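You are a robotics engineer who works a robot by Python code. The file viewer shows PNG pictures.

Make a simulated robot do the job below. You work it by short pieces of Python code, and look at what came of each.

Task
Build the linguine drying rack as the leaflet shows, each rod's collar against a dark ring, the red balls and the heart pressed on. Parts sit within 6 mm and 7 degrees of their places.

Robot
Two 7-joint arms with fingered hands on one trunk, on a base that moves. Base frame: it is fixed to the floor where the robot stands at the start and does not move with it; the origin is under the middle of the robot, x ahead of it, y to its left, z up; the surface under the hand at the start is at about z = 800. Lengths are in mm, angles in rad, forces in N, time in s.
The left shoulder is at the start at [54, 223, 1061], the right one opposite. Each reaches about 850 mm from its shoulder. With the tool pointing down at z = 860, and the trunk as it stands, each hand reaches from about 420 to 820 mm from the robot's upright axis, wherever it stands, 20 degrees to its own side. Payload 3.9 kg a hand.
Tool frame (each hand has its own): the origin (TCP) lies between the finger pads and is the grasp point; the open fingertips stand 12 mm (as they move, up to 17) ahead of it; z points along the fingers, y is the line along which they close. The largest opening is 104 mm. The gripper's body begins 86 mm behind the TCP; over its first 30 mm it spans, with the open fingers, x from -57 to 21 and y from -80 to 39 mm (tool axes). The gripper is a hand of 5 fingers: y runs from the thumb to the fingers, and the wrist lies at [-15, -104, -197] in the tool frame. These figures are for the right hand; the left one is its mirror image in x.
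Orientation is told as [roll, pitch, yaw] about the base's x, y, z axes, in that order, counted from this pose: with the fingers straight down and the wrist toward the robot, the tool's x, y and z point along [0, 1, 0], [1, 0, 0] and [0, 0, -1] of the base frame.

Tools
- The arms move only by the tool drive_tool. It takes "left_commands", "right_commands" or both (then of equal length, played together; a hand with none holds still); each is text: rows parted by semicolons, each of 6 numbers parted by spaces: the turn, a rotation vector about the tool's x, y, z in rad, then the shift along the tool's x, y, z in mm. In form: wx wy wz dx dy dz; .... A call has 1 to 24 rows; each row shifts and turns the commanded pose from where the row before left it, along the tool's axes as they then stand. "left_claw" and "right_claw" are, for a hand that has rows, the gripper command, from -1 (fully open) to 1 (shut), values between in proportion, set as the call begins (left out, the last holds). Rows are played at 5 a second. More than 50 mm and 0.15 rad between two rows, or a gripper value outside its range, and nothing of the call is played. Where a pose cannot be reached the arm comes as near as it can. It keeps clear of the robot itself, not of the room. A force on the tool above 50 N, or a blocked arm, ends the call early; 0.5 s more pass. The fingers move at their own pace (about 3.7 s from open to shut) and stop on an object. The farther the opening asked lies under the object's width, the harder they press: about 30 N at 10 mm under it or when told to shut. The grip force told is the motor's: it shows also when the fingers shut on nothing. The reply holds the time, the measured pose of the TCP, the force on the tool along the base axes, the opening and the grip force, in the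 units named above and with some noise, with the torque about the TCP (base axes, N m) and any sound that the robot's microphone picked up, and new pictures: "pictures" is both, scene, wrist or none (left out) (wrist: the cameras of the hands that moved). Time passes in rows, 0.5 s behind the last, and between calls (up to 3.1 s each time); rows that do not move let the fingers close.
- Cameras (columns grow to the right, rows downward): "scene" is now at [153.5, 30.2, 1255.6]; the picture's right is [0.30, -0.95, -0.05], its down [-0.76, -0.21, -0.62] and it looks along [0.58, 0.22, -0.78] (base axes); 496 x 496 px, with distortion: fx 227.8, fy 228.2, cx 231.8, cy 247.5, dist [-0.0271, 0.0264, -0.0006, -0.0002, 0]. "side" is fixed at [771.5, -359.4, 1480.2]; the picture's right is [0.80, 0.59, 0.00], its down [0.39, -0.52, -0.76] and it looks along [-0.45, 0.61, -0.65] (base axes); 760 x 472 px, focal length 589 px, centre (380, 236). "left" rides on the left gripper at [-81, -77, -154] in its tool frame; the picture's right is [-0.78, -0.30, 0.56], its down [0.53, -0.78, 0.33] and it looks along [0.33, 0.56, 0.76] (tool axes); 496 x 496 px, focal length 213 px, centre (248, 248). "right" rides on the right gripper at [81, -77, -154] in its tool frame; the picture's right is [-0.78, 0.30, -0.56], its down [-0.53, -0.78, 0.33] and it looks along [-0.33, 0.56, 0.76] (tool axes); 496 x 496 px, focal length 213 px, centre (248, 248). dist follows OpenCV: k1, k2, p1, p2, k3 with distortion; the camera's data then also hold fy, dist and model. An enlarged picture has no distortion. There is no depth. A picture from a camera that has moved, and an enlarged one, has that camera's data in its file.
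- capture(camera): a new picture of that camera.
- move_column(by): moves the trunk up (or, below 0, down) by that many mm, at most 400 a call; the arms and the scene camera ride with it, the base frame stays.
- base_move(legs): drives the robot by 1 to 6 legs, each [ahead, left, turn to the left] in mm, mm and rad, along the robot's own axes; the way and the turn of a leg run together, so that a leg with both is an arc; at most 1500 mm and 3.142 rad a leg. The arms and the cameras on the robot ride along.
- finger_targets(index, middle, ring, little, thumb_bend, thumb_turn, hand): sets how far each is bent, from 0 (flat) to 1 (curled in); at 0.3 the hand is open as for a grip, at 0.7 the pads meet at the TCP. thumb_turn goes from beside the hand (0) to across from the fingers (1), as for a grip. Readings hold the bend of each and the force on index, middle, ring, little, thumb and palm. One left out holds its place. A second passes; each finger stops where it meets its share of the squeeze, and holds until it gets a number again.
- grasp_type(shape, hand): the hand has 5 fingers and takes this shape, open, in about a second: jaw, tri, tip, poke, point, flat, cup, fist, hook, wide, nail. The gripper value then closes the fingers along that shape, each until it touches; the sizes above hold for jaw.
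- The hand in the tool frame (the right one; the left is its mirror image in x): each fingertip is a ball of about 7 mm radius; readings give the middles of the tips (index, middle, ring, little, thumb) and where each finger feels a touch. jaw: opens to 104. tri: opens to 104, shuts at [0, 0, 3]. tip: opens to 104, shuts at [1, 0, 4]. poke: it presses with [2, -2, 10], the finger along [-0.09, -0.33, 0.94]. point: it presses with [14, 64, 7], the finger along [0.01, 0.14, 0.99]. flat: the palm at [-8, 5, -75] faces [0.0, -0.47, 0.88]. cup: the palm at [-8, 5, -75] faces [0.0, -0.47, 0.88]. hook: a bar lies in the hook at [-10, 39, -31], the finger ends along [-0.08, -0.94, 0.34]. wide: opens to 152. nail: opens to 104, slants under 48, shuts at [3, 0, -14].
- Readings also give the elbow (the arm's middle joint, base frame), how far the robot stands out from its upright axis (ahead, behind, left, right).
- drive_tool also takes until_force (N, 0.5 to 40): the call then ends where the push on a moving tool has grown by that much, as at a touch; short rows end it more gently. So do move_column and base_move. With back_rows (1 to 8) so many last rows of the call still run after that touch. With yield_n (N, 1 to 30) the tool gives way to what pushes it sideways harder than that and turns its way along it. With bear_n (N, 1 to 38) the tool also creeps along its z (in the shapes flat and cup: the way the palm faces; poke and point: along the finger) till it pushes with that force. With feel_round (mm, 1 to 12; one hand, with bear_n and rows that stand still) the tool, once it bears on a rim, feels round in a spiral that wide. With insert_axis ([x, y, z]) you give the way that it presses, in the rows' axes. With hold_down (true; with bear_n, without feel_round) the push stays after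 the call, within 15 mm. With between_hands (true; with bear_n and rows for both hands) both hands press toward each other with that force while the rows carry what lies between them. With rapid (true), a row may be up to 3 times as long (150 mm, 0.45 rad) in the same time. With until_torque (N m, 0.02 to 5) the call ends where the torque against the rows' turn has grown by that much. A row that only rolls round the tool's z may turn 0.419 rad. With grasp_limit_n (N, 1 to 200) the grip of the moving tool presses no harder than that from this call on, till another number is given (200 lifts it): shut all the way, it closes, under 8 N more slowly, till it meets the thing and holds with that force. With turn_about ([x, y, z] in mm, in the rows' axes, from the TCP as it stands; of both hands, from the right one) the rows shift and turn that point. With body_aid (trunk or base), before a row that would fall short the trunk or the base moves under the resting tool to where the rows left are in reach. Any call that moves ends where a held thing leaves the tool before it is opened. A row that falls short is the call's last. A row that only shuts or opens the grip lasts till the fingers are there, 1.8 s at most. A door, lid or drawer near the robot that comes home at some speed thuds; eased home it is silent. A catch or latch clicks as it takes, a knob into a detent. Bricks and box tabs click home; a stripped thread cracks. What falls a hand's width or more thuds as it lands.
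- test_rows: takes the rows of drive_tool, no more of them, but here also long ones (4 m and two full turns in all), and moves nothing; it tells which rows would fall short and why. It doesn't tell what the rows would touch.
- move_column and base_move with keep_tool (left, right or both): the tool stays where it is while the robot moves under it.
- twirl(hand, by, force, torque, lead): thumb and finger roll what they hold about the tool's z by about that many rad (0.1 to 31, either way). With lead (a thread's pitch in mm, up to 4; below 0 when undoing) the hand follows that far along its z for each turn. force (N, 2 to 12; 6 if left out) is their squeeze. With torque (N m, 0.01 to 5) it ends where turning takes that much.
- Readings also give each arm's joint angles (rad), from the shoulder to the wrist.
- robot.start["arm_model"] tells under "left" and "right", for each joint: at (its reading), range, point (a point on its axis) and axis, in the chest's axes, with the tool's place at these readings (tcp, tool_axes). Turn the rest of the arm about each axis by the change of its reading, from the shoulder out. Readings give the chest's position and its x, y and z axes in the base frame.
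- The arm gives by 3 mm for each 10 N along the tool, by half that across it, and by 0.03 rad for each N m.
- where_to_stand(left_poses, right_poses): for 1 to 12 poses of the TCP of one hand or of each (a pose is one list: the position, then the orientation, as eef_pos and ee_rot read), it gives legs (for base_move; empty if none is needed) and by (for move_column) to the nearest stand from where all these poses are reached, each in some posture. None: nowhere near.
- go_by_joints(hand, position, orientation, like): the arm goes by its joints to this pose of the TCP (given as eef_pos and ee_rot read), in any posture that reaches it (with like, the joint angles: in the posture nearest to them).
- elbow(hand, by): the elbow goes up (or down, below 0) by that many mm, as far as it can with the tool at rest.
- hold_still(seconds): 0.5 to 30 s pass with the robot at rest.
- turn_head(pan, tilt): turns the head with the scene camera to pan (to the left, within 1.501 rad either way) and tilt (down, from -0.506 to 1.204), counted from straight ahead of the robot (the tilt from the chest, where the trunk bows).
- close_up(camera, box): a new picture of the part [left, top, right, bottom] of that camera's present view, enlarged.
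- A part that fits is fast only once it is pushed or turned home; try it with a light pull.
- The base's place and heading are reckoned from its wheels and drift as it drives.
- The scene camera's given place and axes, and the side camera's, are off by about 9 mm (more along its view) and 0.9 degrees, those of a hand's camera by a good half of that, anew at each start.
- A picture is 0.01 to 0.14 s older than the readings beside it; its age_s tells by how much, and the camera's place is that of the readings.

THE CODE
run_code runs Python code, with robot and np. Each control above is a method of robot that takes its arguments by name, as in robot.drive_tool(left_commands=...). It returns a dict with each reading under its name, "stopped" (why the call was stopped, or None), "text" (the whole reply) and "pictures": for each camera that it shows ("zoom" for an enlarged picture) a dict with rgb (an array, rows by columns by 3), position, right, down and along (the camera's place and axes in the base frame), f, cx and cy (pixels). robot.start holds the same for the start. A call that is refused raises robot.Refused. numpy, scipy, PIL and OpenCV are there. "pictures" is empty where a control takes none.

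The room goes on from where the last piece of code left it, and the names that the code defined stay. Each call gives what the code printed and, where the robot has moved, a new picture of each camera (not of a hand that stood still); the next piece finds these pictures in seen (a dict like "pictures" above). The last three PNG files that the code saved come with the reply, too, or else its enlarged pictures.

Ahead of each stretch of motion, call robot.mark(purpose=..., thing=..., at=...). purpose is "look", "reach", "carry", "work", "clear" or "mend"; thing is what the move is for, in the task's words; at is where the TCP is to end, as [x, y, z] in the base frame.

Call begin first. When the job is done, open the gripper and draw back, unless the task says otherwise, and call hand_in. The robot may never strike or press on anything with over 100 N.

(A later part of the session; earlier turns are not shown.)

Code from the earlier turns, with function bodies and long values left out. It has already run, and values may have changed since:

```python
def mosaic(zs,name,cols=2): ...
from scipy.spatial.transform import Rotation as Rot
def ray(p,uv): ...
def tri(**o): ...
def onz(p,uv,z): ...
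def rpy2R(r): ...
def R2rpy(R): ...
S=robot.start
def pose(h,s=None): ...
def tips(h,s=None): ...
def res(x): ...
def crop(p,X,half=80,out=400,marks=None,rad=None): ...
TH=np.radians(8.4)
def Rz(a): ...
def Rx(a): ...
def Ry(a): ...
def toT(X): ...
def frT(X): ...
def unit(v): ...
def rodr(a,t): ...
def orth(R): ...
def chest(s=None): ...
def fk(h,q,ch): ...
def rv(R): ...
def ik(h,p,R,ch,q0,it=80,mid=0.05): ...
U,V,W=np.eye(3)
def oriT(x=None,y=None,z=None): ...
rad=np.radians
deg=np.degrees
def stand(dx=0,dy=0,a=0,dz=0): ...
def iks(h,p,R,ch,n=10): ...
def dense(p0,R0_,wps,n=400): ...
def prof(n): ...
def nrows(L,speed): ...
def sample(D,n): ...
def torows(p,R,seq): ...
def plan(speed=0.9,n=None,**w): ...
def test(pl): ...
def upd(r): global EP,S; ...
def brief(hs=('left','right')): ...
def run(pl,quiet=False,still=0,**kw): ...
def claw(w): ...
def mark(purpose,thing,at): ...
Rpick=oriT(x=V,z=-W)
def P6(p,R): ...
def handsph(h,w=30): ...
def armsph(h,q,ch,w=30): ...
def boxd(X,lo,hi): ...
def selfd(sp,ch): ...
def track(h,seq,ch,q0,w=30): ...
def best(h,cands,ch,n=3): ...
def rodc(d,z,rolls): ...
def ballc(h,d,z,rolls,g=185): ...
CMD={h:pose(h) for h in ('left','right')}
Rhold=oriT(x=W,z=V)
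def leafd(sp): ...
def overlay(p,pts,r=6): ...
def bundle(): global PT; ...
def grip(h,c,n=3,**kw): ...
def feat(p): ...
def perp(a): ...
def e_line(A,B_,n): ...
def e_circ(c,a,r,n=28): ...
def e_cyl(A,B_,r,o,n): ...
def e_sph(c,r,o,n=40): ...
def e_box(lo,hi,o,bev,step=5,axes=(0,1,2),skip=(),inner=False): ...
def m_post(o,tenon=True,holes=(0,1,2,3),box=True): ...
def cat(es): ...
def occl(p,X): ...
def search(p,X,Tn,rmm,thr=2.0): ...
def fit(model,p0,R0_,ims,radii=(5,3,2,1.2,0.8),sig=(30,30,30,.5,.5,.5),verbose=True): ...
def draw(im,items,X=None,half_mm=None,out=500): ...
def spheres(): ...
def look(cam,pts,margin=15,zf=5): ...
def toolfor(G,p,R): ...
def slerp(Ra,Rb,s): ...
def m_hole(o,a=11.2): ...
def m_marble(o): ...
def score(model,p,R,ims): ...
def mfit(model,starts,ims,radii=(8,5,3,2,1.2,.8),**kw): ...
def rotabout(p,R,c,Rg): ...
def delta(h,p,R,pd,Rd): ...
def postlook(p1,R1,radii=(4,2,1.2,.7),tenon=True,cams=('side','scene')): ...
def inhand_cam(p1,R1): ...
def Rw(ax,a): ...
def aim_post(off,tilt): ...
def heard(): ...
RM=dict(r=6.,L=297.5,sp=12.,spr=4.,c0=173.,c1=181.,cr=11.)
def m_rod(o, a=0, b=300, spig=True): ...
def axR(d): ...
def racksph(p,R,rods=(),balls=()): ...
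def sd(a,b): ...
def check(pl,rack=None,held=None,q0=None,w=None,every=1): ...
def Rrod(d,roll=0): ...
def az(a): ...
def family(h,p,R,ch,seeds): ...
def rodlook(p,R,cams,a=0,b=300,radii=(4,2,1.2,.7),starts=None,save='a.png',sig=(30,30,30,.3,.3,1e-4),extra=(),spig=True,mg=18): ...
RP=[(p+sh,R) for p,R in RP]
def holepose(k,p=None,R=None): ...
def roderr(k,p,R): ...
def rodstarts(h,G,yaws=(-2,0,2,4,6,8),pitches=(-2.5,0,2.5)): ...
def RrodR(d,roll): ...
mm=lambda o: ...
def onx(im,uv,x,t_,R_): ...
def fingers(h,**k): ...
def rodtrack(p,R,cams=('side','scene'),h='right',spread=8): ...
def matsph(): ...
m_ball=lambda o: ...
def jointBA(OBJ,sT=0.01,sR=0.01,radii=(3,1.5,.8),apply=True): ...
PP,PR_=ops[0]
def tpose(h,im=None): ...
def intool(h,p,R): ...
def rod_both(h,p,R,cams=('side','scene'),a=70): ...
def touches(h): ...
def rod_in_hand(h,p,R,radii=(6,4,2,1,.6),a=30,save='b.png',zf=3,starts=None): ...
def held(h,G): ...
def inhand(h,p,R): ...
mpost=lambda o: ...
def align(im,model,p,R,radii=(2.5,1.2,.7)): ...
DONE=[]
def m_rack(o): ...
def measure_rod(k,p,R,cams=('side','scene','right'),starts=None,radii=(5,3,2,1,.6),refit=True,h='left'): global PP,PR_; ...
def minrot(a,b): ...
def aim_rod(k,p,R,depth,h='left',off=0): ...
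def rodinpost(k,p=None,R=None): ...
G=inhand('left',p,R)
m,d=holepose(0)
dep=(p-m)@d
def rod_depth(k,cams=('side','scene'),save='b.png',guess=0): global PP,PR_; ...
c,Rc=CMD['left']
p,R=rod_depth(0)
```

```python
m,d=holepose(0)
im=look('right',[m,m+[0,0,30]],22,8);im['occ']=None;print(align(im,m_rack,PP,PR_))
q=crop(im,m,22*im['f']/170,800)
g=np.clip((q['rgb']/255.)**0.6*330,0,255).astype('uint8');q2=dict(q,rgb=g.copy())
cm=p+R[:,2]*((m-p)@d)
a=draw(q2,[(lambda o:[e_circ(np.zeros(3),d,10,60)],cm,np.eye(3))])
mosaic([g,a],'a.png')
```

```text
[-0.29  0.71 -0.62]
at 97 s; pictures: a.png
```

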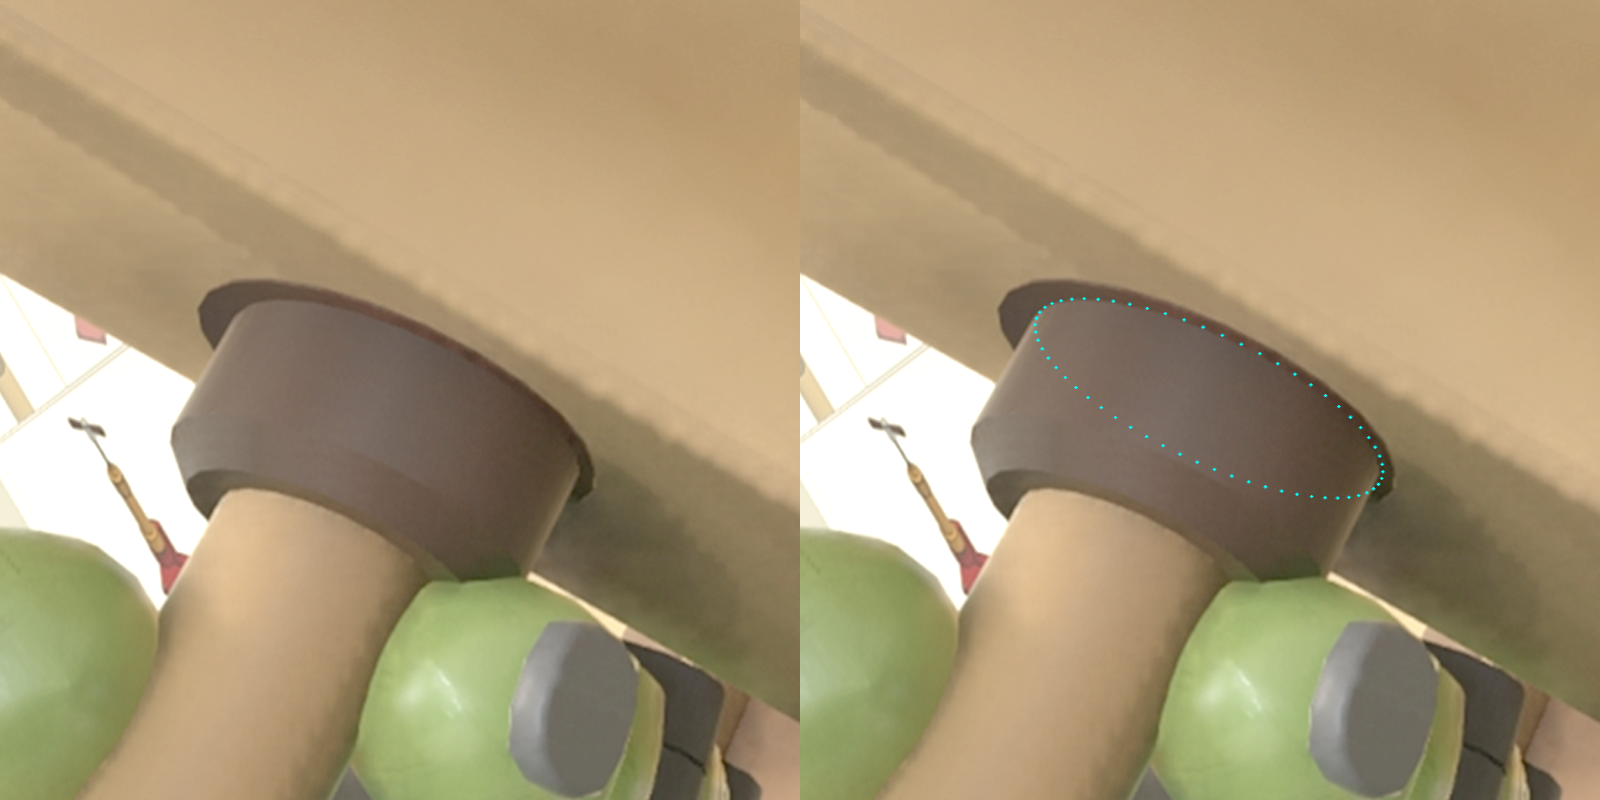

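```python
RM.update(c0=165.6,c1=171.8,L=297.6)
DONE.append(0)
c,Rc=CMD['left'];c=c-d*7.5
cr=CMD['right'][0]+Rz(TH)@[2.5,0,0]
mark('clear','rod',c-Rc[:,2]*50)
run({'left':[(c+d*2,Rc),(c,Rc),(c,Rc)],'right':[(cr,Rhold)]*3},left_claw=claw(24))
def rodpick(k): return RP[k][0]-RP[k][1][:,2]*191+[0,0,3.7]
pgr=rodpick(1)
pl=plan(left=[(c-Rc[:,2]*55,Rc),(frT([5,240,950]),slerp(Rc,Rpick,0.6)),(pgr+[0,-8,50],slerp(Rc,Rpick,0.97)),(pgr+[0,0,22],Rpick)],speed=0.95)
check(pl,np.vstack([racksph(PP,PR_,DONE),matsph()]),w={'left':24},every=2)
if 'every row' in test(pl)['text']:
    mark('reach','rod',pgr);run(pl,left_claw=claw(21),grasp_limit_n=7)
    intool('left',*RP[1]);G=rod_in_hand('left',*RP[1])
    p,R=rod_depth(0,save='a.png')
```

```text
t 98.4 stopped: None
  > left joints allow a turn about the tool's z of: [6.283, -2.094]
  > right joints allow a turn about the tool's z of: [1.745, -0.873]
  left T [-39.59   4.56 976.1 ] err [-0.71 -0.2   0.98] [0.09 0.08 0.09] F [ 0.24 -0.44  0.2 ] M [-0.02  0.02  0.02]
    w 21.3 gf 0.1 ff [0.0, 0.0, 0.1, 0.1, 0.0, 0.1] q [ 0.63  0.57 -0.93  1.69  1.57 -0.76  2.22] elb [-245.  457. 1036.]
  right T [  1.07  -0.03 929.4 ] err [0.5  1.35 1.4 ] [-0.1  -0.52  0.25] F [ 0.25 -0.34 -0.6 ] M [ 0.03 -0.11  0.07]
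    w 25.0 gf 11.8 ff [6.3, 2.9, 1.8, 1.0, 11.7, 0.0] q [ 1.16  0.56 -2.1   1.25 -2.04 -0.83 -1.37] elb [-276. -314. 1136.]
0 l [-39.0, 24.0, 971.0] e0 m0.82 self178 leaf210 low915 rack5 arms13
2 l [-36.0, 106.0, 961.0] e0 m0.82 self207 leaf206 low904 rack72 arms79
4 l [-28.0, 148.0, 958.0] e0 m0.84 self230 leaf212 low904 rack73 arms121
6 l [-19.0, 173.0, 957.0] e0 m0.84 self241 leaf202 low908 rack77 arms149
8 l [-10.0, 196.0, 955.0] e0 m0.80 self248 leaf193 low916 rack85 arms171
10 l [-1.0, 221.0, 953.0] e0 m0.76 self251 leaf185 low920 rack89 arms195
12 l [10.0, 256.0, 946.0] e0 m0.76 self255 leaf176 low918 rack87 arms229
14 l [21.0, 291.0, 931.0] e0 m0.73 self255 leaf163 low908 rack74 arms265
16 l [32.0, 324.0, 905.0] e0 m0.71 self250 leaf147 low888 rack53 arms264
18 l [38.0, 349.0, 864.0] e0 m0.73 self244 leaf127 low851 rack22 arms246
19 l [38.0, 352.0, 851.0] e0 m0.75 self243 leaf120 low838 rack13 arms242
{'left': array([ 0.76,  1.04, -1.19,  1.76,  0.53, -0.95,  1.11])}
every row is in reach
left fingertips at the last pose, as now bent (base frame): [[502.0, 320.0, 848.0], [499.0, 338.0, 848.0], [497.0, 352.0, 852.0], [496.0, 368.0, 864.0], [461.0, 320.0, 849.0]]
t 103.9 stopped: None
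  > left joints allow a turn about the tool's z of: [0.698, -2.443]
  left T [ 37.66 353.82 853.7 ] err [-0.29  2.12  2.56] [ 0.11 -0.06  0.25] F [-0.4   0.06 -0.2 ] M [-0.03 -0.05  0.  ]
    w 21.3 gf 0.0 ff [0.1, 0.0, 0.0, 0.1, 0.0, 0.0] q [ 0.77  1.04 -1.19  1.77  0.53 -0.96  1.11] elb [-272.  575. 1134.]
  static: in tool at x=0 [ 0.    0.33 27.72] from tip 192.8 yaw -0.44 pitch -0.04
  fit [('left', 108, 0.01)] d [ 1.11 -2.77 -0.85] [-0.06 -0.09 -0.  ]
  in tool at x=0 [ 0.   -1.09 24.75] from tip 191.9 yaw -0.35 pitch 0.02
  post [ -1.73   1.55 827.09] [ 0.06  0.05 -0.02]
  fit [('side', 152, 0.12), ('scene', 138, 0.15)] d [-0.48  0.29 -0.85] [-0.   -0.05 -0.  ]
rod tip depth 165.2 side 0.48 up -0.29 | at mouth side 0.33 up -0.29 | angle side 0.05 up -0.00
at 104 s; pictures: scene, left, side, b.png, a.png
```

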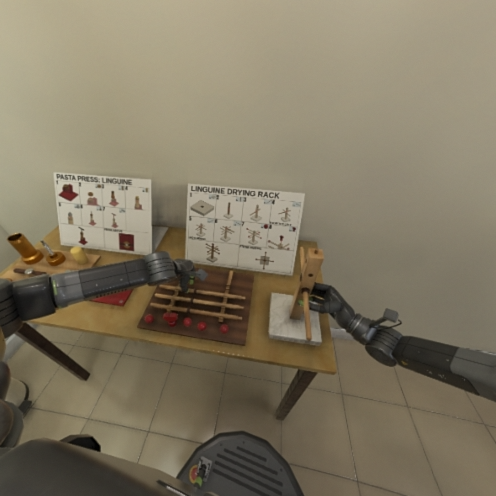

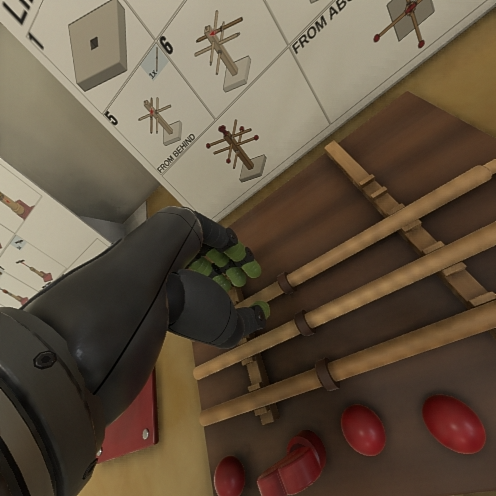

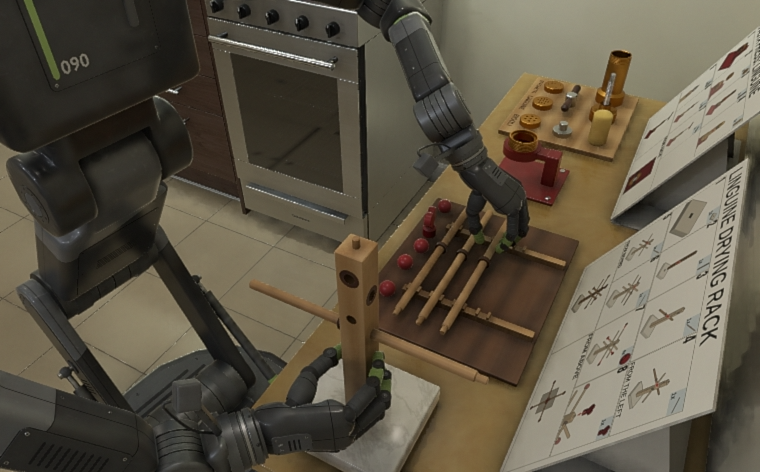

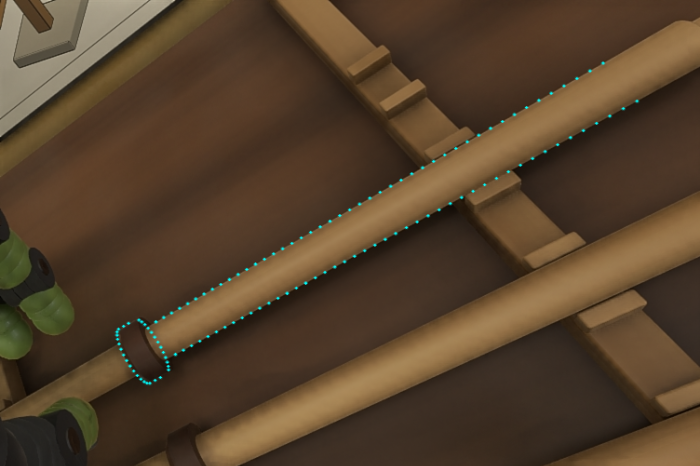

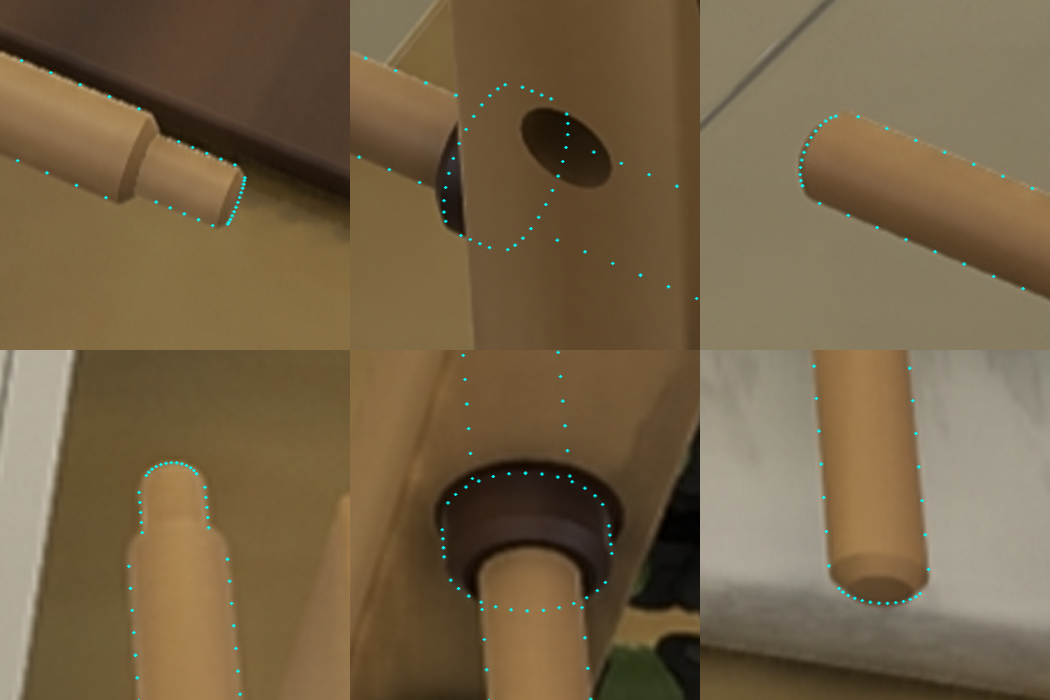

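```python
def pick_rod(k,first=True):
    a=intool('left',*RP[k]);t_,R_=tpose('left');s=(RP[k][0]-t_)@RP[k][1][:,2]
    c,Rc=CMD['left']
    run(plan(left=[(c+Rc@[190-s,a[1]+1.0,a[2]-3.7],Rc)],n=4),quiet=True)
    a=intool('left',*RP[k]);c,Rc=CMD['left'];print(S['left_force'],S['left_finger forces'])
    if abs(a[2]-3.7)>2.5 or abs(a[1]+1)>3: print('off');return False
    c=c+Rc@[0,(a[1]+1.0)*0.7,(a[2]-3.7)*0.8]
    run({'left':[(c,Rc)]*5},left_claw=1.0,grasp_limit_n=7.5);touches('left');intool('left',*RP[k])
    return sum(S['left_finger forces'][:3])>3
if pick_rod(1):
    G=inhand('left',*RP[1]);c,Rc=CMD['left']
    mark('carry','rod',holepose(1)[0]-holepose(1)[1]*24)
    run(plan(left=[(c+[0,0,24],Rc)],n=3));touches('left')
    p,R,ims=rodlook(*held('left',G),['side','left'],starts=rodstarts('left',G,(-3,0,3),(0,2,4,6)),mg=25);intool('left',p,R)
```

```text
static: in tool at x=0 [ 0.    0.33 27.72] from tip 192.8 yaw -0.44 pitch -0.04
  static: in tool at x=0 [ 0.   -2.36  3.01] from tip 187.3 yaw -0.37 pitch -0.12
[-0.1, -0.7, -0.6] [0.0, 0.0, 0.1, 0.0, 0.1, 0.0]
t 106.3 stopped: None
  > left joints allow a turn about the tool's z of: [0.524, -2.618]
  left T [ 38.16 349.   828.7 ] err [-0.17  0.08  1.03] [ 0.11 -0.06  0.19] F [1.47 0.39 0.3 ] M [ 0.03 -0.01 -0.07]
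    w 9.9 gf 7.6 ff [4.0, 1.5, 2.5, 0.0, 6.3, 0.0] q [ 0.73  1.   -1.2   1.72  0.48 -0.92  1.13] elb [-271.  566. 1119.]
[[-6.3, 10.2, 3.4], [11.1, 10.7, 2.6], [27.8, 9.7, 1.5], [42.2, 6.7, -12.2], [0.1, -12.1, 1.7]] ['left_touch: [[-5.9, 5.1, 4.3], [11.5, 4.6, 2.9], [27.8, 4.6, 2.3], -, [-0.1, -7.1, 2.6]]']
  static: in tool at x=0 [ 0.   -0.18  3.09] from tip 188.6 yaw -0.30 pitch -0.13
t 107.3 stopped: None
  > left joints allow a turn about the tool's z of: [0.698, -2.443]
  left T [ 38.71 350.03 852.3 ] err [0.39 1.11 0.63] [ 0.11 -0.06  0.25] F [0.34 0.25 0.3 ] M [ 0.08 -0.03  0.04]
    w 8.0 gf 7.1 ff [4.0, 1.5, 0.4, 0.0, 6.0, 0.1] q [ 0.76  1.03 -1.18  1.77  0.53 -0.97  1.11] elb [-272.  574. 1131.]
[[-6.3, 10.2, 3.4], [10.4, 9.3, 4.2], [27.1, 8.3, -0.2], [42.2, 6.7, -12.2], [-1.5, -12.2, 3.3]] ['left_touch: [[-5.0, 5.1, 4.1], [10.5, 6.2, 3.9], [27.6, 2.8, 2.2], -, [-1.2, -7.4, 3.8]]']
  scores [np.float64(0.52), np.float64(0.52), np.float64(0.52), np.float64(0.52), np.float64(0.23), np.float64(0.22), np.float64(0.21), np.float64(0.18), np.float64(0.18), np.float64(0.17), np.float64(0.17), np.float64(0.08)]
  fit [('side', 137, 0.12), ('left', 111, 0.19)] d [ 0.   -0.01  0.01] [ 0.  0. -0.]
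  static: in tool at x=0 [ 0.   -0.69  5.17] from tip 187.5 yaw 1.03 pitch -4.90
at 107 s; pictures: scene, left, side, a.png
```

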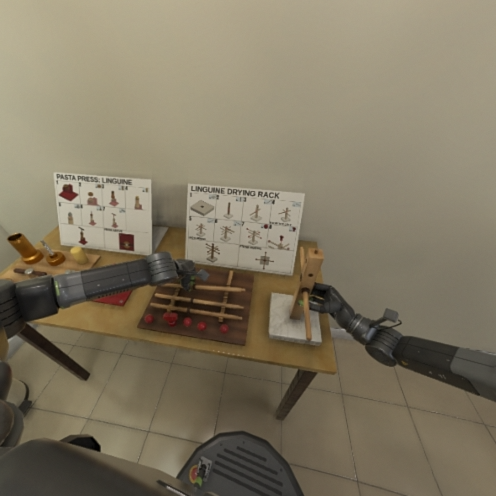

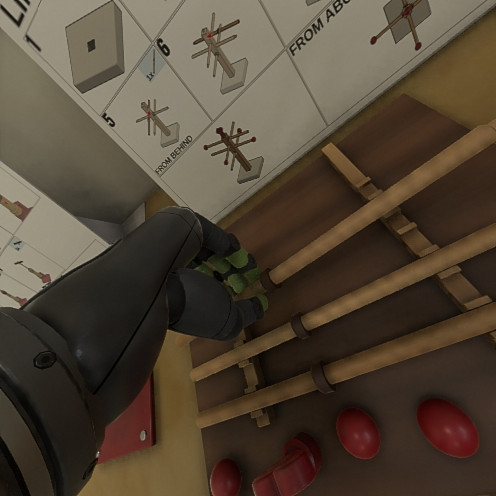

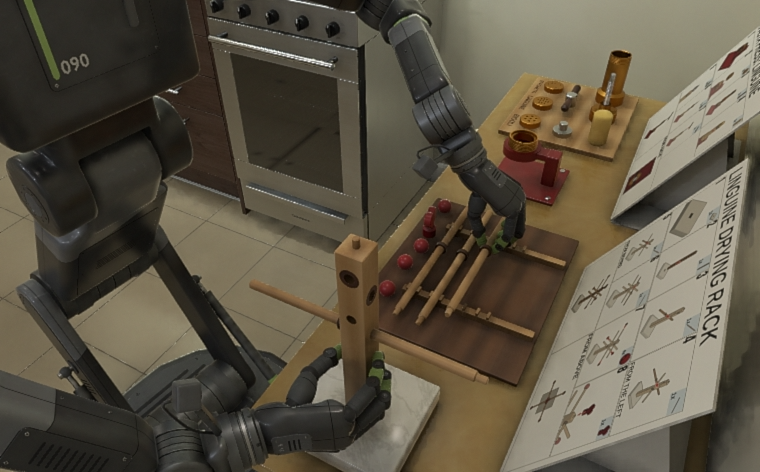

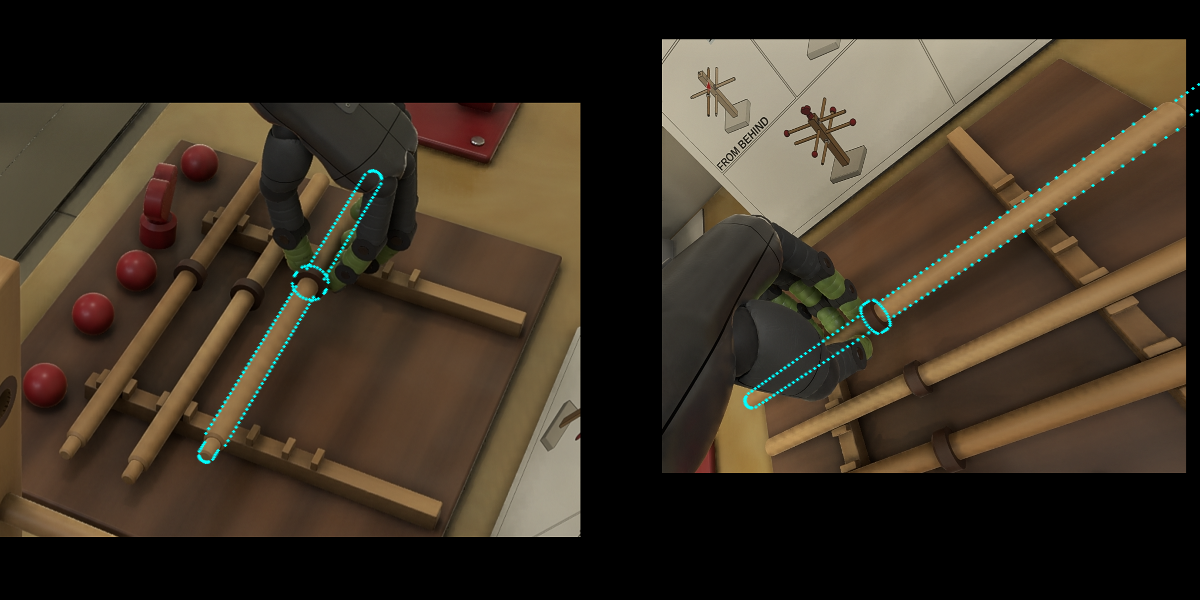

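```python
def rolled(tg,m,d,a):
    Rg=Rot.from_rotvec(-d*rad(a)).as_matrix();return m+Rg@(tg[0]-m),Rg@tg[1]
G=inhand('left',p,R);m,d=holepose(1)
tg=rolled(aim_rod(1,p,R,-22),m,d,20)
c,Rc=CMD['left']
pl=plan(left=[(frT([22,320,950]),slerp(Rc,tg[1],0.55)),tg],speed=0.65)
hs=np.array([np.r_[G[0]-G[1][:,2]*a,7] for a in np.arange(0,299,14)])
check(pl,racksph(PP,PR_,DONE),held={'left':hs},every=2)
if 'every row' in test({'left':pl['left']+[(tg[0]+d*x,tg[1]) for x in (60,120,190)]})['text']:
    run(pl);touches('left')
    p,R=measure_rod(1,*held('left',G),cams=('side','scene','left'),starts=rodstarts('left',G,(-2,0,2),(-3,0,3)))
```

```text
0 l [37.0, 348.0, 865.0] e0 m0.73 self244 leaf132 low852 rack217 | held: rack137 leaf145 low845 other148 arms244
2 l [28.0, 334.0, 921.0] e0 m0.67 self247 leaf162 low907 rack199 | held: rack121 leaf182 low903 other128 arms257
4 l [16.0, 302.0, 971.0] e0 m0.55 self246 leaf193 low955 rack168 | held: rack87 leaf218 low956 other101 arms264
6 l [6.0, 253.0, 1001.0] e0 m0.40 self241 leaf214 low985 rack131 | held: rack36 leaf243 low988 other73 arms232
8 l [1.0, 226.0, 1010.0] e0 m0.38 self238 leaf222 low993 rack112 | held: rack11 leaf252 low998 other66 arms209
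{'left': array([ 1.29,  0.75, -1.28,  1.79,  1.1 , -1.63,  1.06])}
every row is in reach
left fingertips at the last pose, as now bent (base frame): [[500.0, 0.0, 1003.0], [498.0, 17.0, 1004.0], [497.0, 33.0, 1009.0], [498.0, 47.0, 1022.0], [478.0, 2.0, 1012.0]]
t 109.7 stopped: None
  > left joints allow a turn about the tool's z of: [2.443, -2.094]
  left T [   0.31  225.5  1010.5 ] err [-0.38 -0.56  0.17] [ 0.32 -0.23  0.12] F [ 0.17  0.48 -0.6 ] M [0.02 0.04 0.02]
    w 8.3 gf 7.9 ff [4.1, 1.7, 0.6, 0.0, 6.3, 0.0] q [ 1.19  0.72 -1.13  1.81  1.02 -1.72  1.03] elb [-173.  486. 1169.]
[[-6.3, 10.2, 3.4], [10.4, 9.3, 4.2], [27.3, 9.8, -0.1], [42.2, 6.7, -12.2], [0.4, -11.6, 3.0]] ['left_touch: [[-6.4, 4.7, 4.0], [11.3, 4.9, 3.5], [27.3, 4.3, 2.0], -, [-0.5, -7.1, 2.9]]']
  post [ -1.9    1.57 827.1 ] [0.08 0.1  0.09]
  cam shifts [[0.0, -0.1, 0.1], [0.3, -0.0, 0.2], [-0.1, -0.2, -0.0]]
  scores [np.float64(0.63), np.float64(0.63), np.float64(0.63), np.float64(0.63), np.float64(0.63), np.float64(0.63), np.float64(0.62), np.float64(0.62), np.float64(0.22)]
  fit [('side', 100, 0.12), ('scene', 131, 0.1), ('left', 99, 0.13)] d [-0.01  0.   -0.02] [ 0. -0.  0.]
rod tip depth -20.8 side -3.56 up -2.38 | at mouth side -3.92 up -2.64 | angle side -1.00 up -0.72
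  static: in tool at x=0 [ 0.   -0.71  4.09] from tip 185.7 yaw 0.53 pitch -3.93
at 110 s; pictures: scene, left, side, a.png
```

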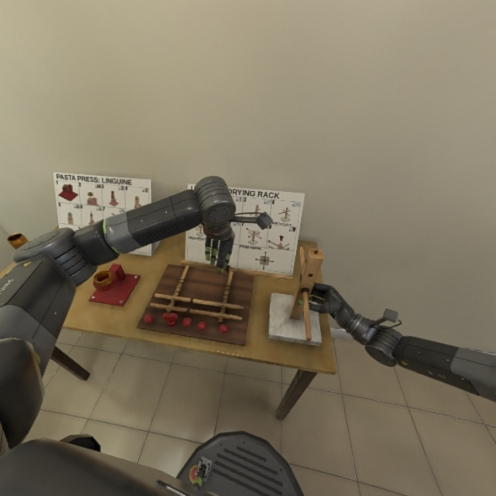

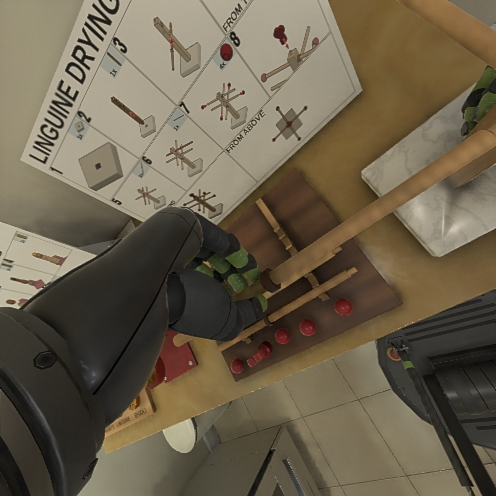

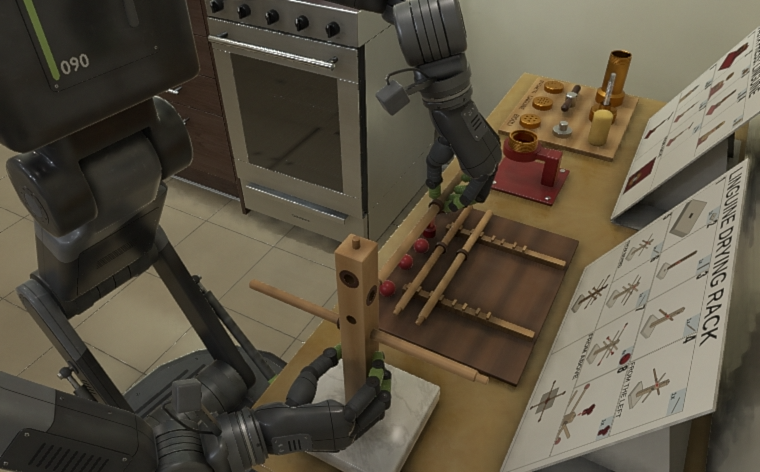

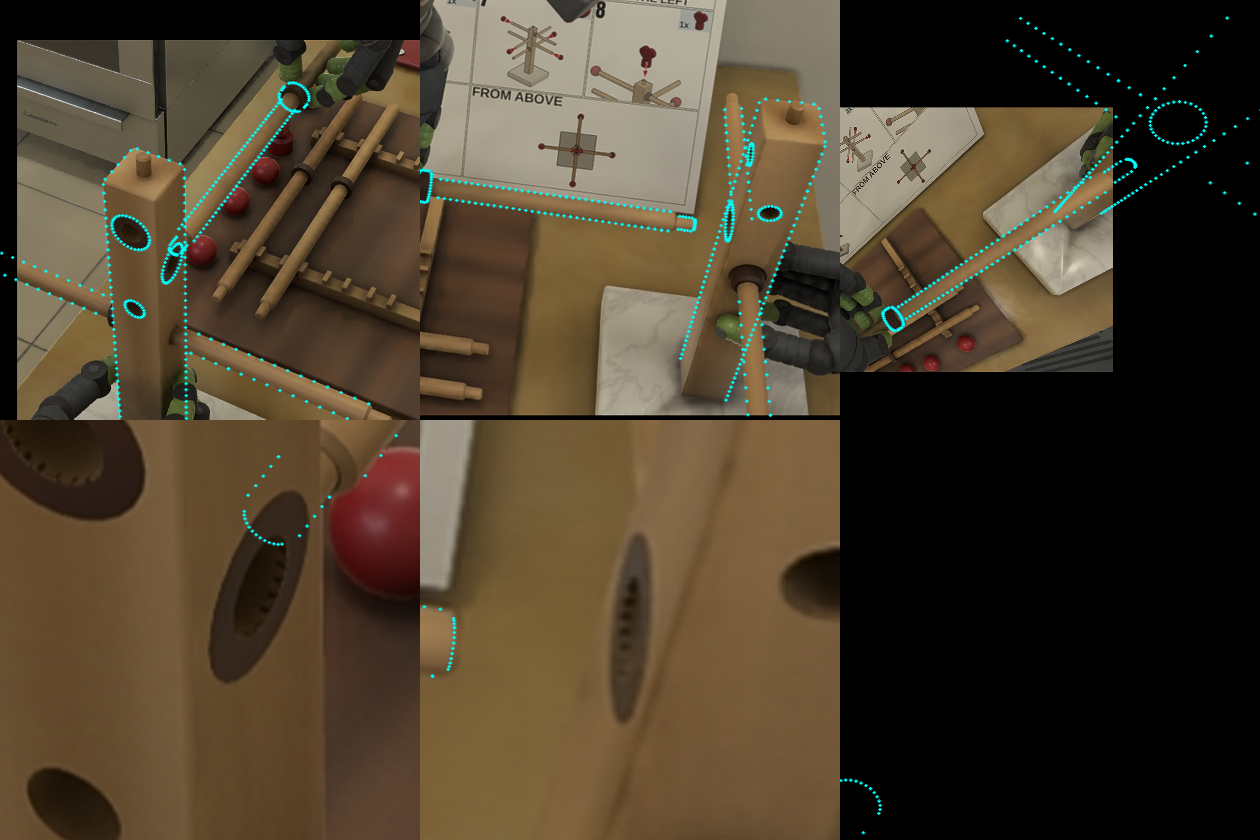

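```python
import inspect
print(p,R)
brief()
```

```text
[ 485.      5.55 1004.77] [[-0.93 -0.33  0.13]
 [-0.13 -0.03 -0.99]
 [ 0.34 -0.94 -0.01]]
t 109.7 stopped: None
  > left joints allow a turn about the tool's z of: [2.443, -2.094]
  left T [   0.31  225.5  1010.5 ] err [-0.38 -0.56  0.17] [ 0.32 -0.23  0.12] F [ 0.17  0.48 -0.6 ] M [0.02 0.04 0.02]
    w 8.3 gf 7.9 ff [4.1, 1.7, 0.6, 0.0, 6.3, 0.0] q [ 1.19  0.72 -1.13  1.81  1.02 -1.72  1.03] elb [-173.  486. 1169.]
  right T [  1.17  -0.04 929.4 ] err [0.6  1.33 1.4 ] [-0.1  -0.52  0.14] F [ 0.52 -1.29  0.4 ] M [ 0.05 -0.13  0.05]
    w 24.2 gf 12.0 ff [6.0, 2.8, 2.0, 2.0, 12.1, 0.0] q [ 1.16  0.57 -2.1   1.25 -2.04 -0.83 -1.37] elb [-275. -316. 1138.]
at 110 s; pictures: none, as the robot has not moved
```

```python
G=inhand('left',p,R)
mark('carry','rod 2',aim_rod(1,p,R,166)[0])
run(plan(left=[aim_rod(1,p,R,-3)],n=4))
p,R=measure_rod(1,*held('left',G),cams=('side','scene','left'))
```

```text
t 111.4 stopped: None
  > left joints allow a turn about the tool's z of: [2.443, -2.094]
  left T [   1.06  208.71 1011.6 ] err [0.09 0.34 1.28] [ 0.29 -0.16 -0.1 ] F [ 0.2  -0.03 -0.6 ] M [-0.02  0.01  0.  ]
    w 8.3 gf 7.1 ff [4.1, 1.7, 0.6, 0.0, 6.4, 0.0] q [ 1.2   0.68 -1.16  1.79  1.02 -1.72  1.07] elb [-164.  473. 1170.]
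  post [ -1.61   1.53 827.1 ] [ 0.07  0.02 -0.15]
  cam shifts [[0.1, -0.3, 0.1], [0.2, 0.1, 0.2], [-0.6, -0.4, -0.3]]
  fit [('side', 95, 0.19), ('scene', 115, 0.09), ('left', 108, 0.15)] d [-1.05  0.23  0.82] [ 0.05 -0.22 -0.  ]
rod tip depth -3.4 side 0.24 up 0.33 | at mouth side 0.25 up 0.33 | angle side 0.19 up 0.02
  static: in tool at x=0 [ 0.   -0.37  4.47] from tip 186.6 yaw 0.74 pitch -3.98
at 111 s; pictures: scene, left, side, a.png
```

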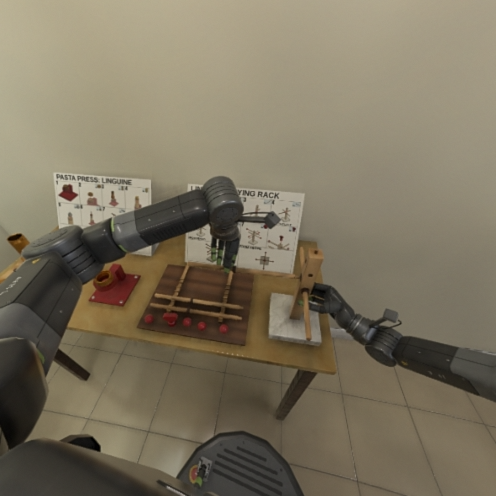

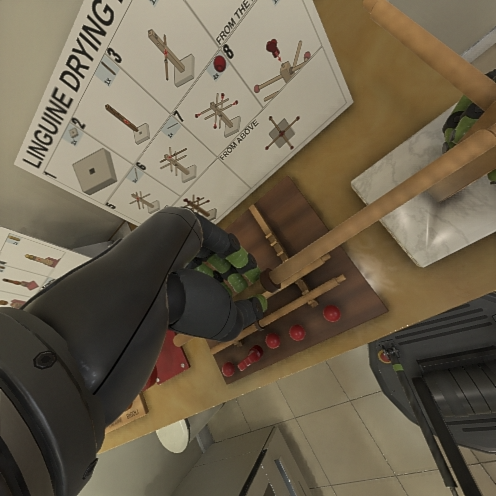

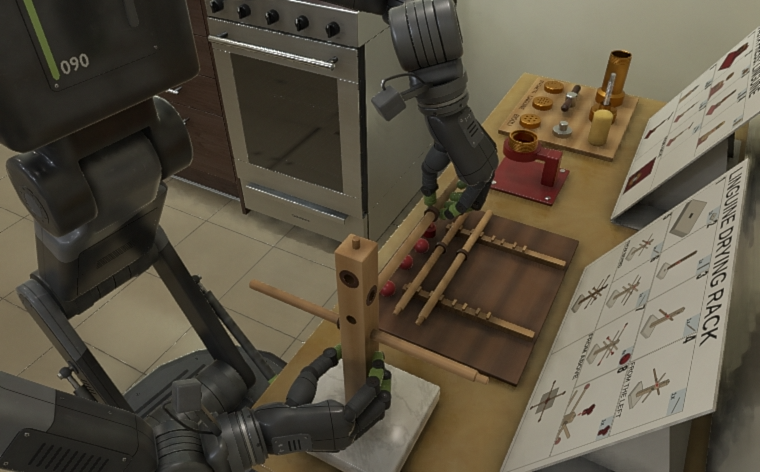

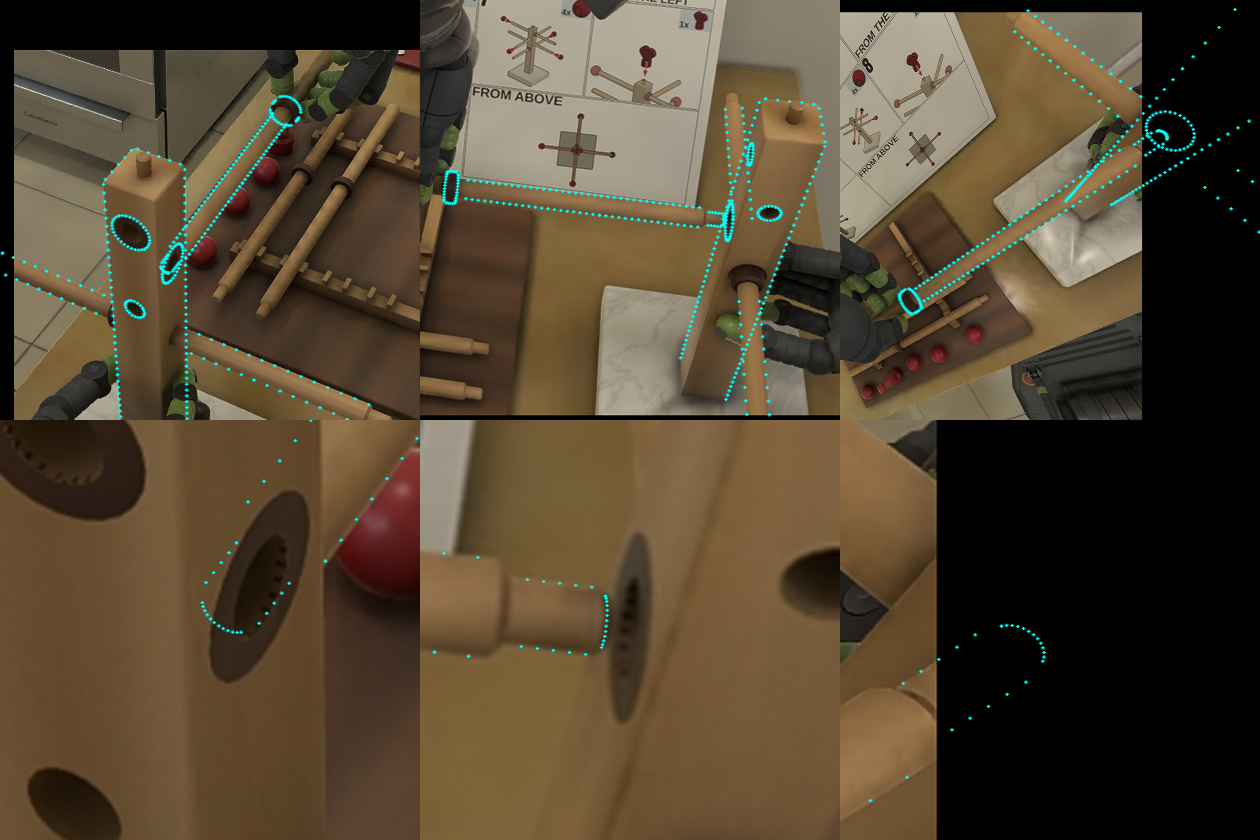

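```python
G=inhand('left',p,R)
pl={'left':[aim_rod(1,p,R,x) for x in (0,3,6,9,11,13,16,20,25,30,35,40)]}
pl2=plan(left=[aim_rod(1,p,R,166)],n=8)
check(pl2,racksph(PP,PR_,[0],[]),every=2)
r=run(pl,until_force=3)
touches('left')
```

```text
0 l [1.0, 196.0, 1010.0] e0 m0.32 self232 leaf222 low993 rack91 arms180
2 l [1.0, 144.0, 1010.0] e0 m0.34 self229 leaf222 low993 rack60 arms132
4 l [1.0, 90.0, 1010.0] e0 m0.38 self223 leaf222 low993 rack34 arms86
6 l [1.0, 47.0, 1010.0] e0 m0.41 self217 leaf222 low993 rack-8 arms58
7 l [1.0, 39.0, 1010.0] e0 m0.43 self216 leaf222 low993 rack-17 arms54
{'left': array([ 1.46,  0.24, -1.5 ,  1.45,  1.16, -1.58,  1.3 ])}
t 114.2 stopped: None
  > left joints allow a turn about the tool's z of: [2.443, -1.92]
  left T [   1.92  164.51 1010.8 ] err [ 0.68 -0.5   0.79] [ 0.16 -0.04  0.01] F [ 0.01  0.1  -0.3 ] M [ 0.03 -0.02  0.01]
    w 8.3 gf 7.6 ff [4.1, 1.8, 0.6, 0.0, 6.3, 0.1] q [ 1.22  0.56 -1.18  1.73  1.   -1.74  1.12] elb [-151.  438. 1171.]
[[-6.3, 10.2, 3.4], [10.4, 9.3, 4.2], [27.5, 10.6, 0.5], [42.2, 6.7, -12.2], [0.4, -11.6, 3.0]] ['left_touch: [[-6.3, 5.7, 3.6], [10.9, 4.6, 3.4], [27.8, 3.0, 3.3], -, [0.4, -6.2, 2.4]]']
at 114 s; pictures: scene, left, side
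```

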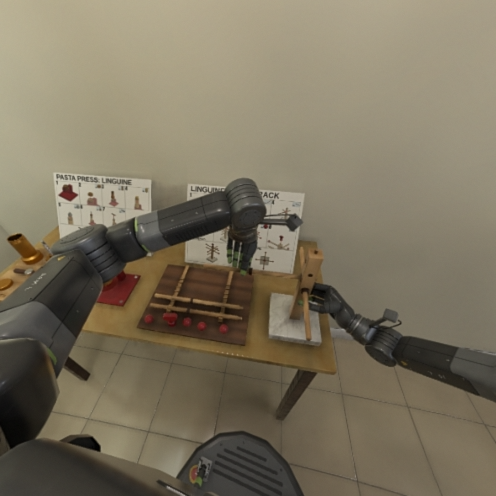

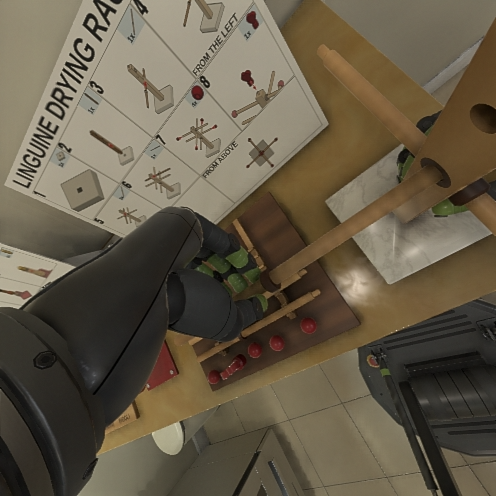

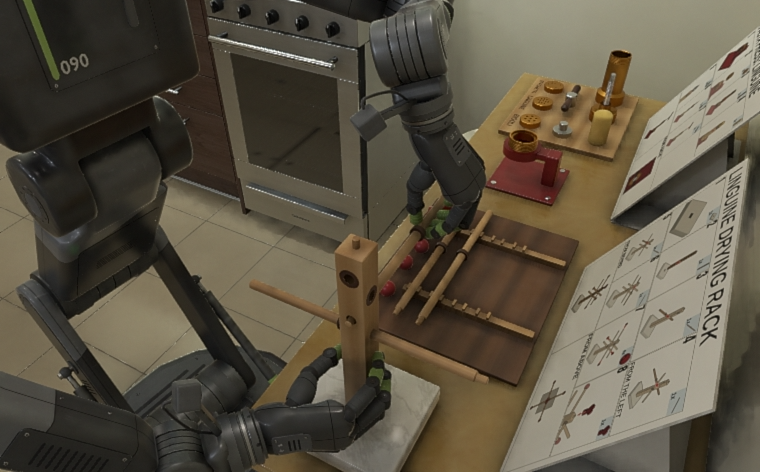

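```python
pl={'left':[aim_rod(1,p,R,x) for x in np.linspace(50,152,10)]}
r=run(pl,until_force=3.5)
touches('left')
m,d=holepose(1)
ims=[look(c,np.array([m+V*70,m+W*130,m-V*40-W*20]),25,{'side':3.5,'scene':5}.get(c,2.2)) for c in ('side','scene','left')]
mosaic([draw(im,[],m+W*40+V*10,100,500) for im in ims],'a.png',3)
```

```text
Traceback (most recent call last):
  File "code77", line 2, in <module>
    r=run(pl,until_force=3.5)
  File "code11", line 59, in run
    r=upd(robot.drive_tool(**args,**kw))
          ~~~~~~~~~~~~~~~~^^^^^^^^^^^^^
Refused: row 1 steps farther than a row can; nothing moved
at 114 s; pictures: scene, side
```

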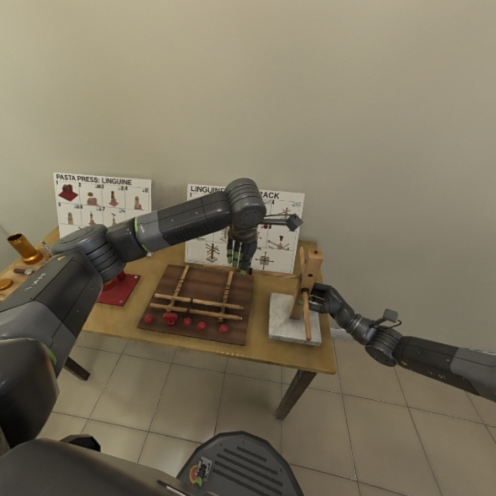

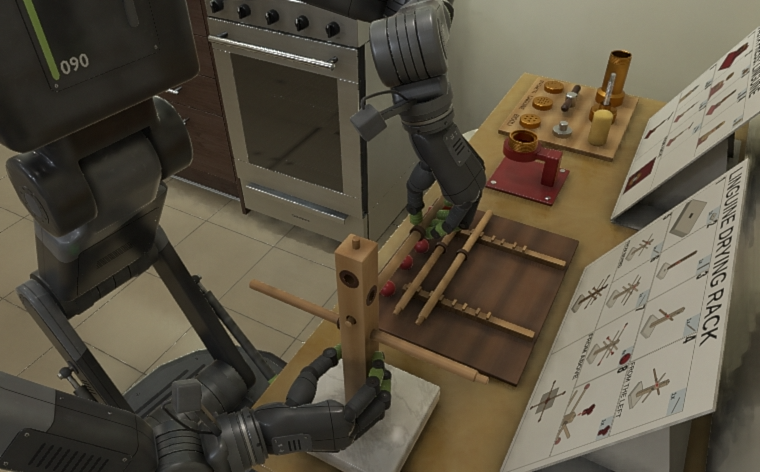

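```python
m,d=holepose(1);c,Rc=CMD['left']
pl={'left':[(c+d*x,Rc) for x in np.linspace(11,112,10)]}
r=run(pl,until_force=3.5)
touches('left')
ims=[look(c,np.array([m+V*70,m+W*130,m-V*40-W*20]),25,{'side':3.5,'scene':5}.get(c,2.2)) for c in ('side','scene','left')]
mosaic([draw(im,[],m+W*40+V*10,100,500) for im in ims],'a.png',3)
```

```text
t 119.2 stopped: None
  > left joints allow a turn about the tool's z of: [2.269, -1.396]
  left T [  -0.95   52.03 1009.8 ] err [-1.89 -0.99 -0.08] [ 0.21 -0.1   0.11] F [-0.45 -0.34  0.2 ] M [-0.01 -0.01 -0.02]
    w 9.2 gf 7.7 ff [4.2, 2.0, 1.1, 0.0, 7.2, 0.0] q [ 1.28  0.24 -1.24  1.49  0.95 -1.76  1.2 ] elb [-127.  338. 1170.]
[[-6.3, 10.2, 3.4], [10.4, 9.3, 4.2], [26.6, 8.9, 0.3], [42.2, 6.7, -12.2], [0.1, -12.3, 2.1]] ['left_touch: [[-6.0, 5.0, 3.8], [10.6, 5.4, 3.0], [26.8, 4.0, 2.0], -, [0.1, -7.3, 3.4]]']
at 119 s; pictures: scene, left, side, a.png
```

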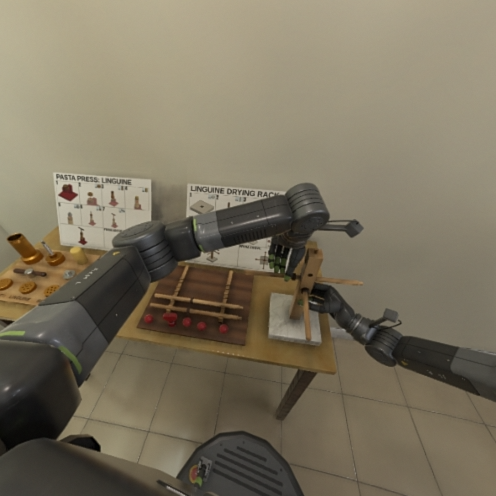

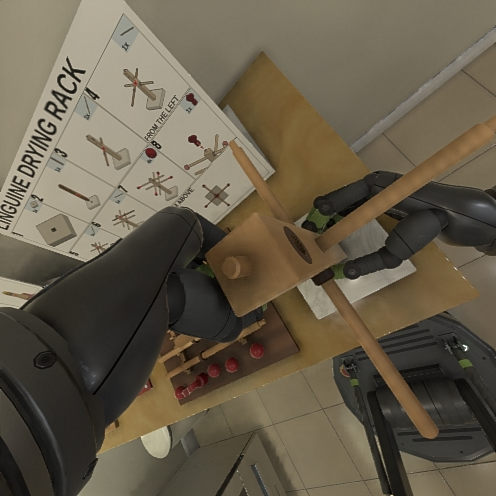

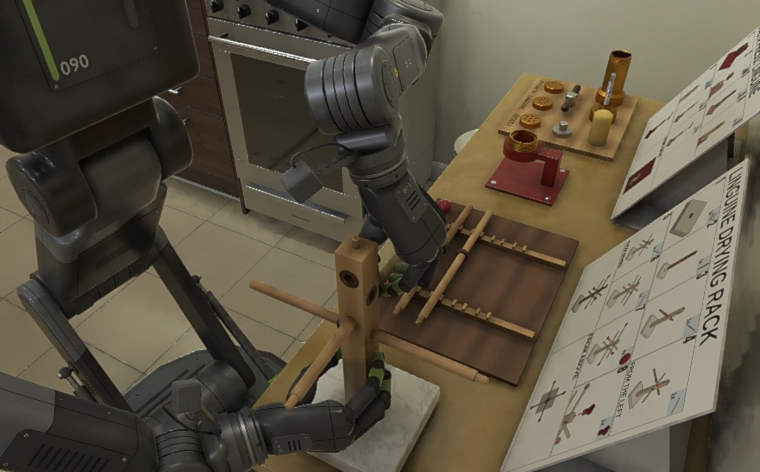

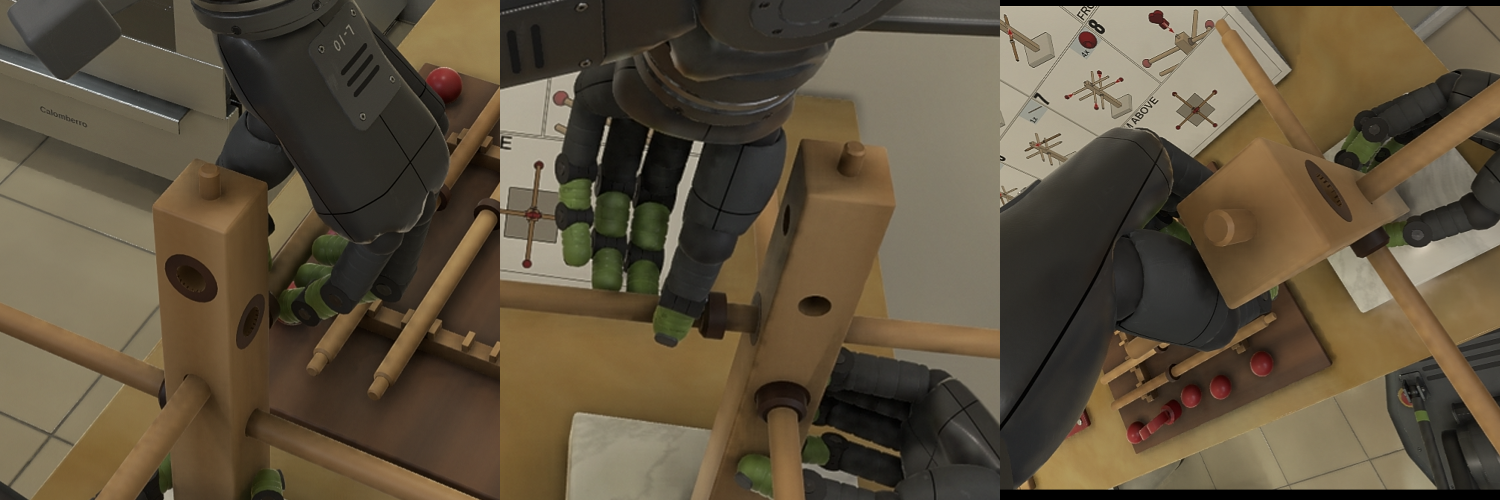

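```python
c,Rc=CMD['left']
pl={'left':[(c+d*x,Rc) for x in (4,8,11,13,14,15)]}
r=run(pl,until_force=3)
touches('left')
p,R=rod_depth(1)
```

```text
t 120.6 stopped: stopped in row 4 (left hand): the force on the tool changed by as much as was asked; the commanded pose now lies on the row's line, as far along as the tool got
  > left joints allow a turn about the tool's z of: [2.269, -1.396]
  > stopped in row 4 (left hand): the force on the tool changed by as much as was asked; the commanded pose now lies on the row's line, as far along as the tool got
  left T [   0.56   44.42 1009.8 ] err [-0.35  6.41 -0.07] [-0.06 -0.15 -0.08] F [ 0.53  2.25 -0.1 ] M [-0.17  0.01 -0.01]
    w 9.2 gf 7.3 ff [4.0, 2.0, 1.2, 0.0, 9.2, 0.0] q [ 1.29  0.22 -1.25  1.47  0.96 -1.74  1.21] elb [-127.  332. 1173.]
[[-6.3, 10.2, 3.4], [10.7, 10.6, 4.1], [26.6, 8.9, 0.3], [42.2, 6.7, -12.2], [0.1, -12.3, 2.1]] ['left_touch: [[-5.4, 5.6, 4.1], [10.7, 4.9, 4.2], [26.3, 3.7, 2.6], -, [0.0, -6.7, 2.9]]']
  post [ -1.71   1.59 827.06] [ 0.11  0.04 -0.03]
  fit [('side', 78, 0.16), ('scene', 118, 0.08)] d [-2.07 -3.61 -0.12] [ 1.32 -0.67 -0.  ]
rod tip depth 165.9 side 2.07 up 3.61 | at mouth side 0.13 up -0.21 | angle side 0.67 up 1.32
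at 121 s; pictures: scene, left, side, b.png
```

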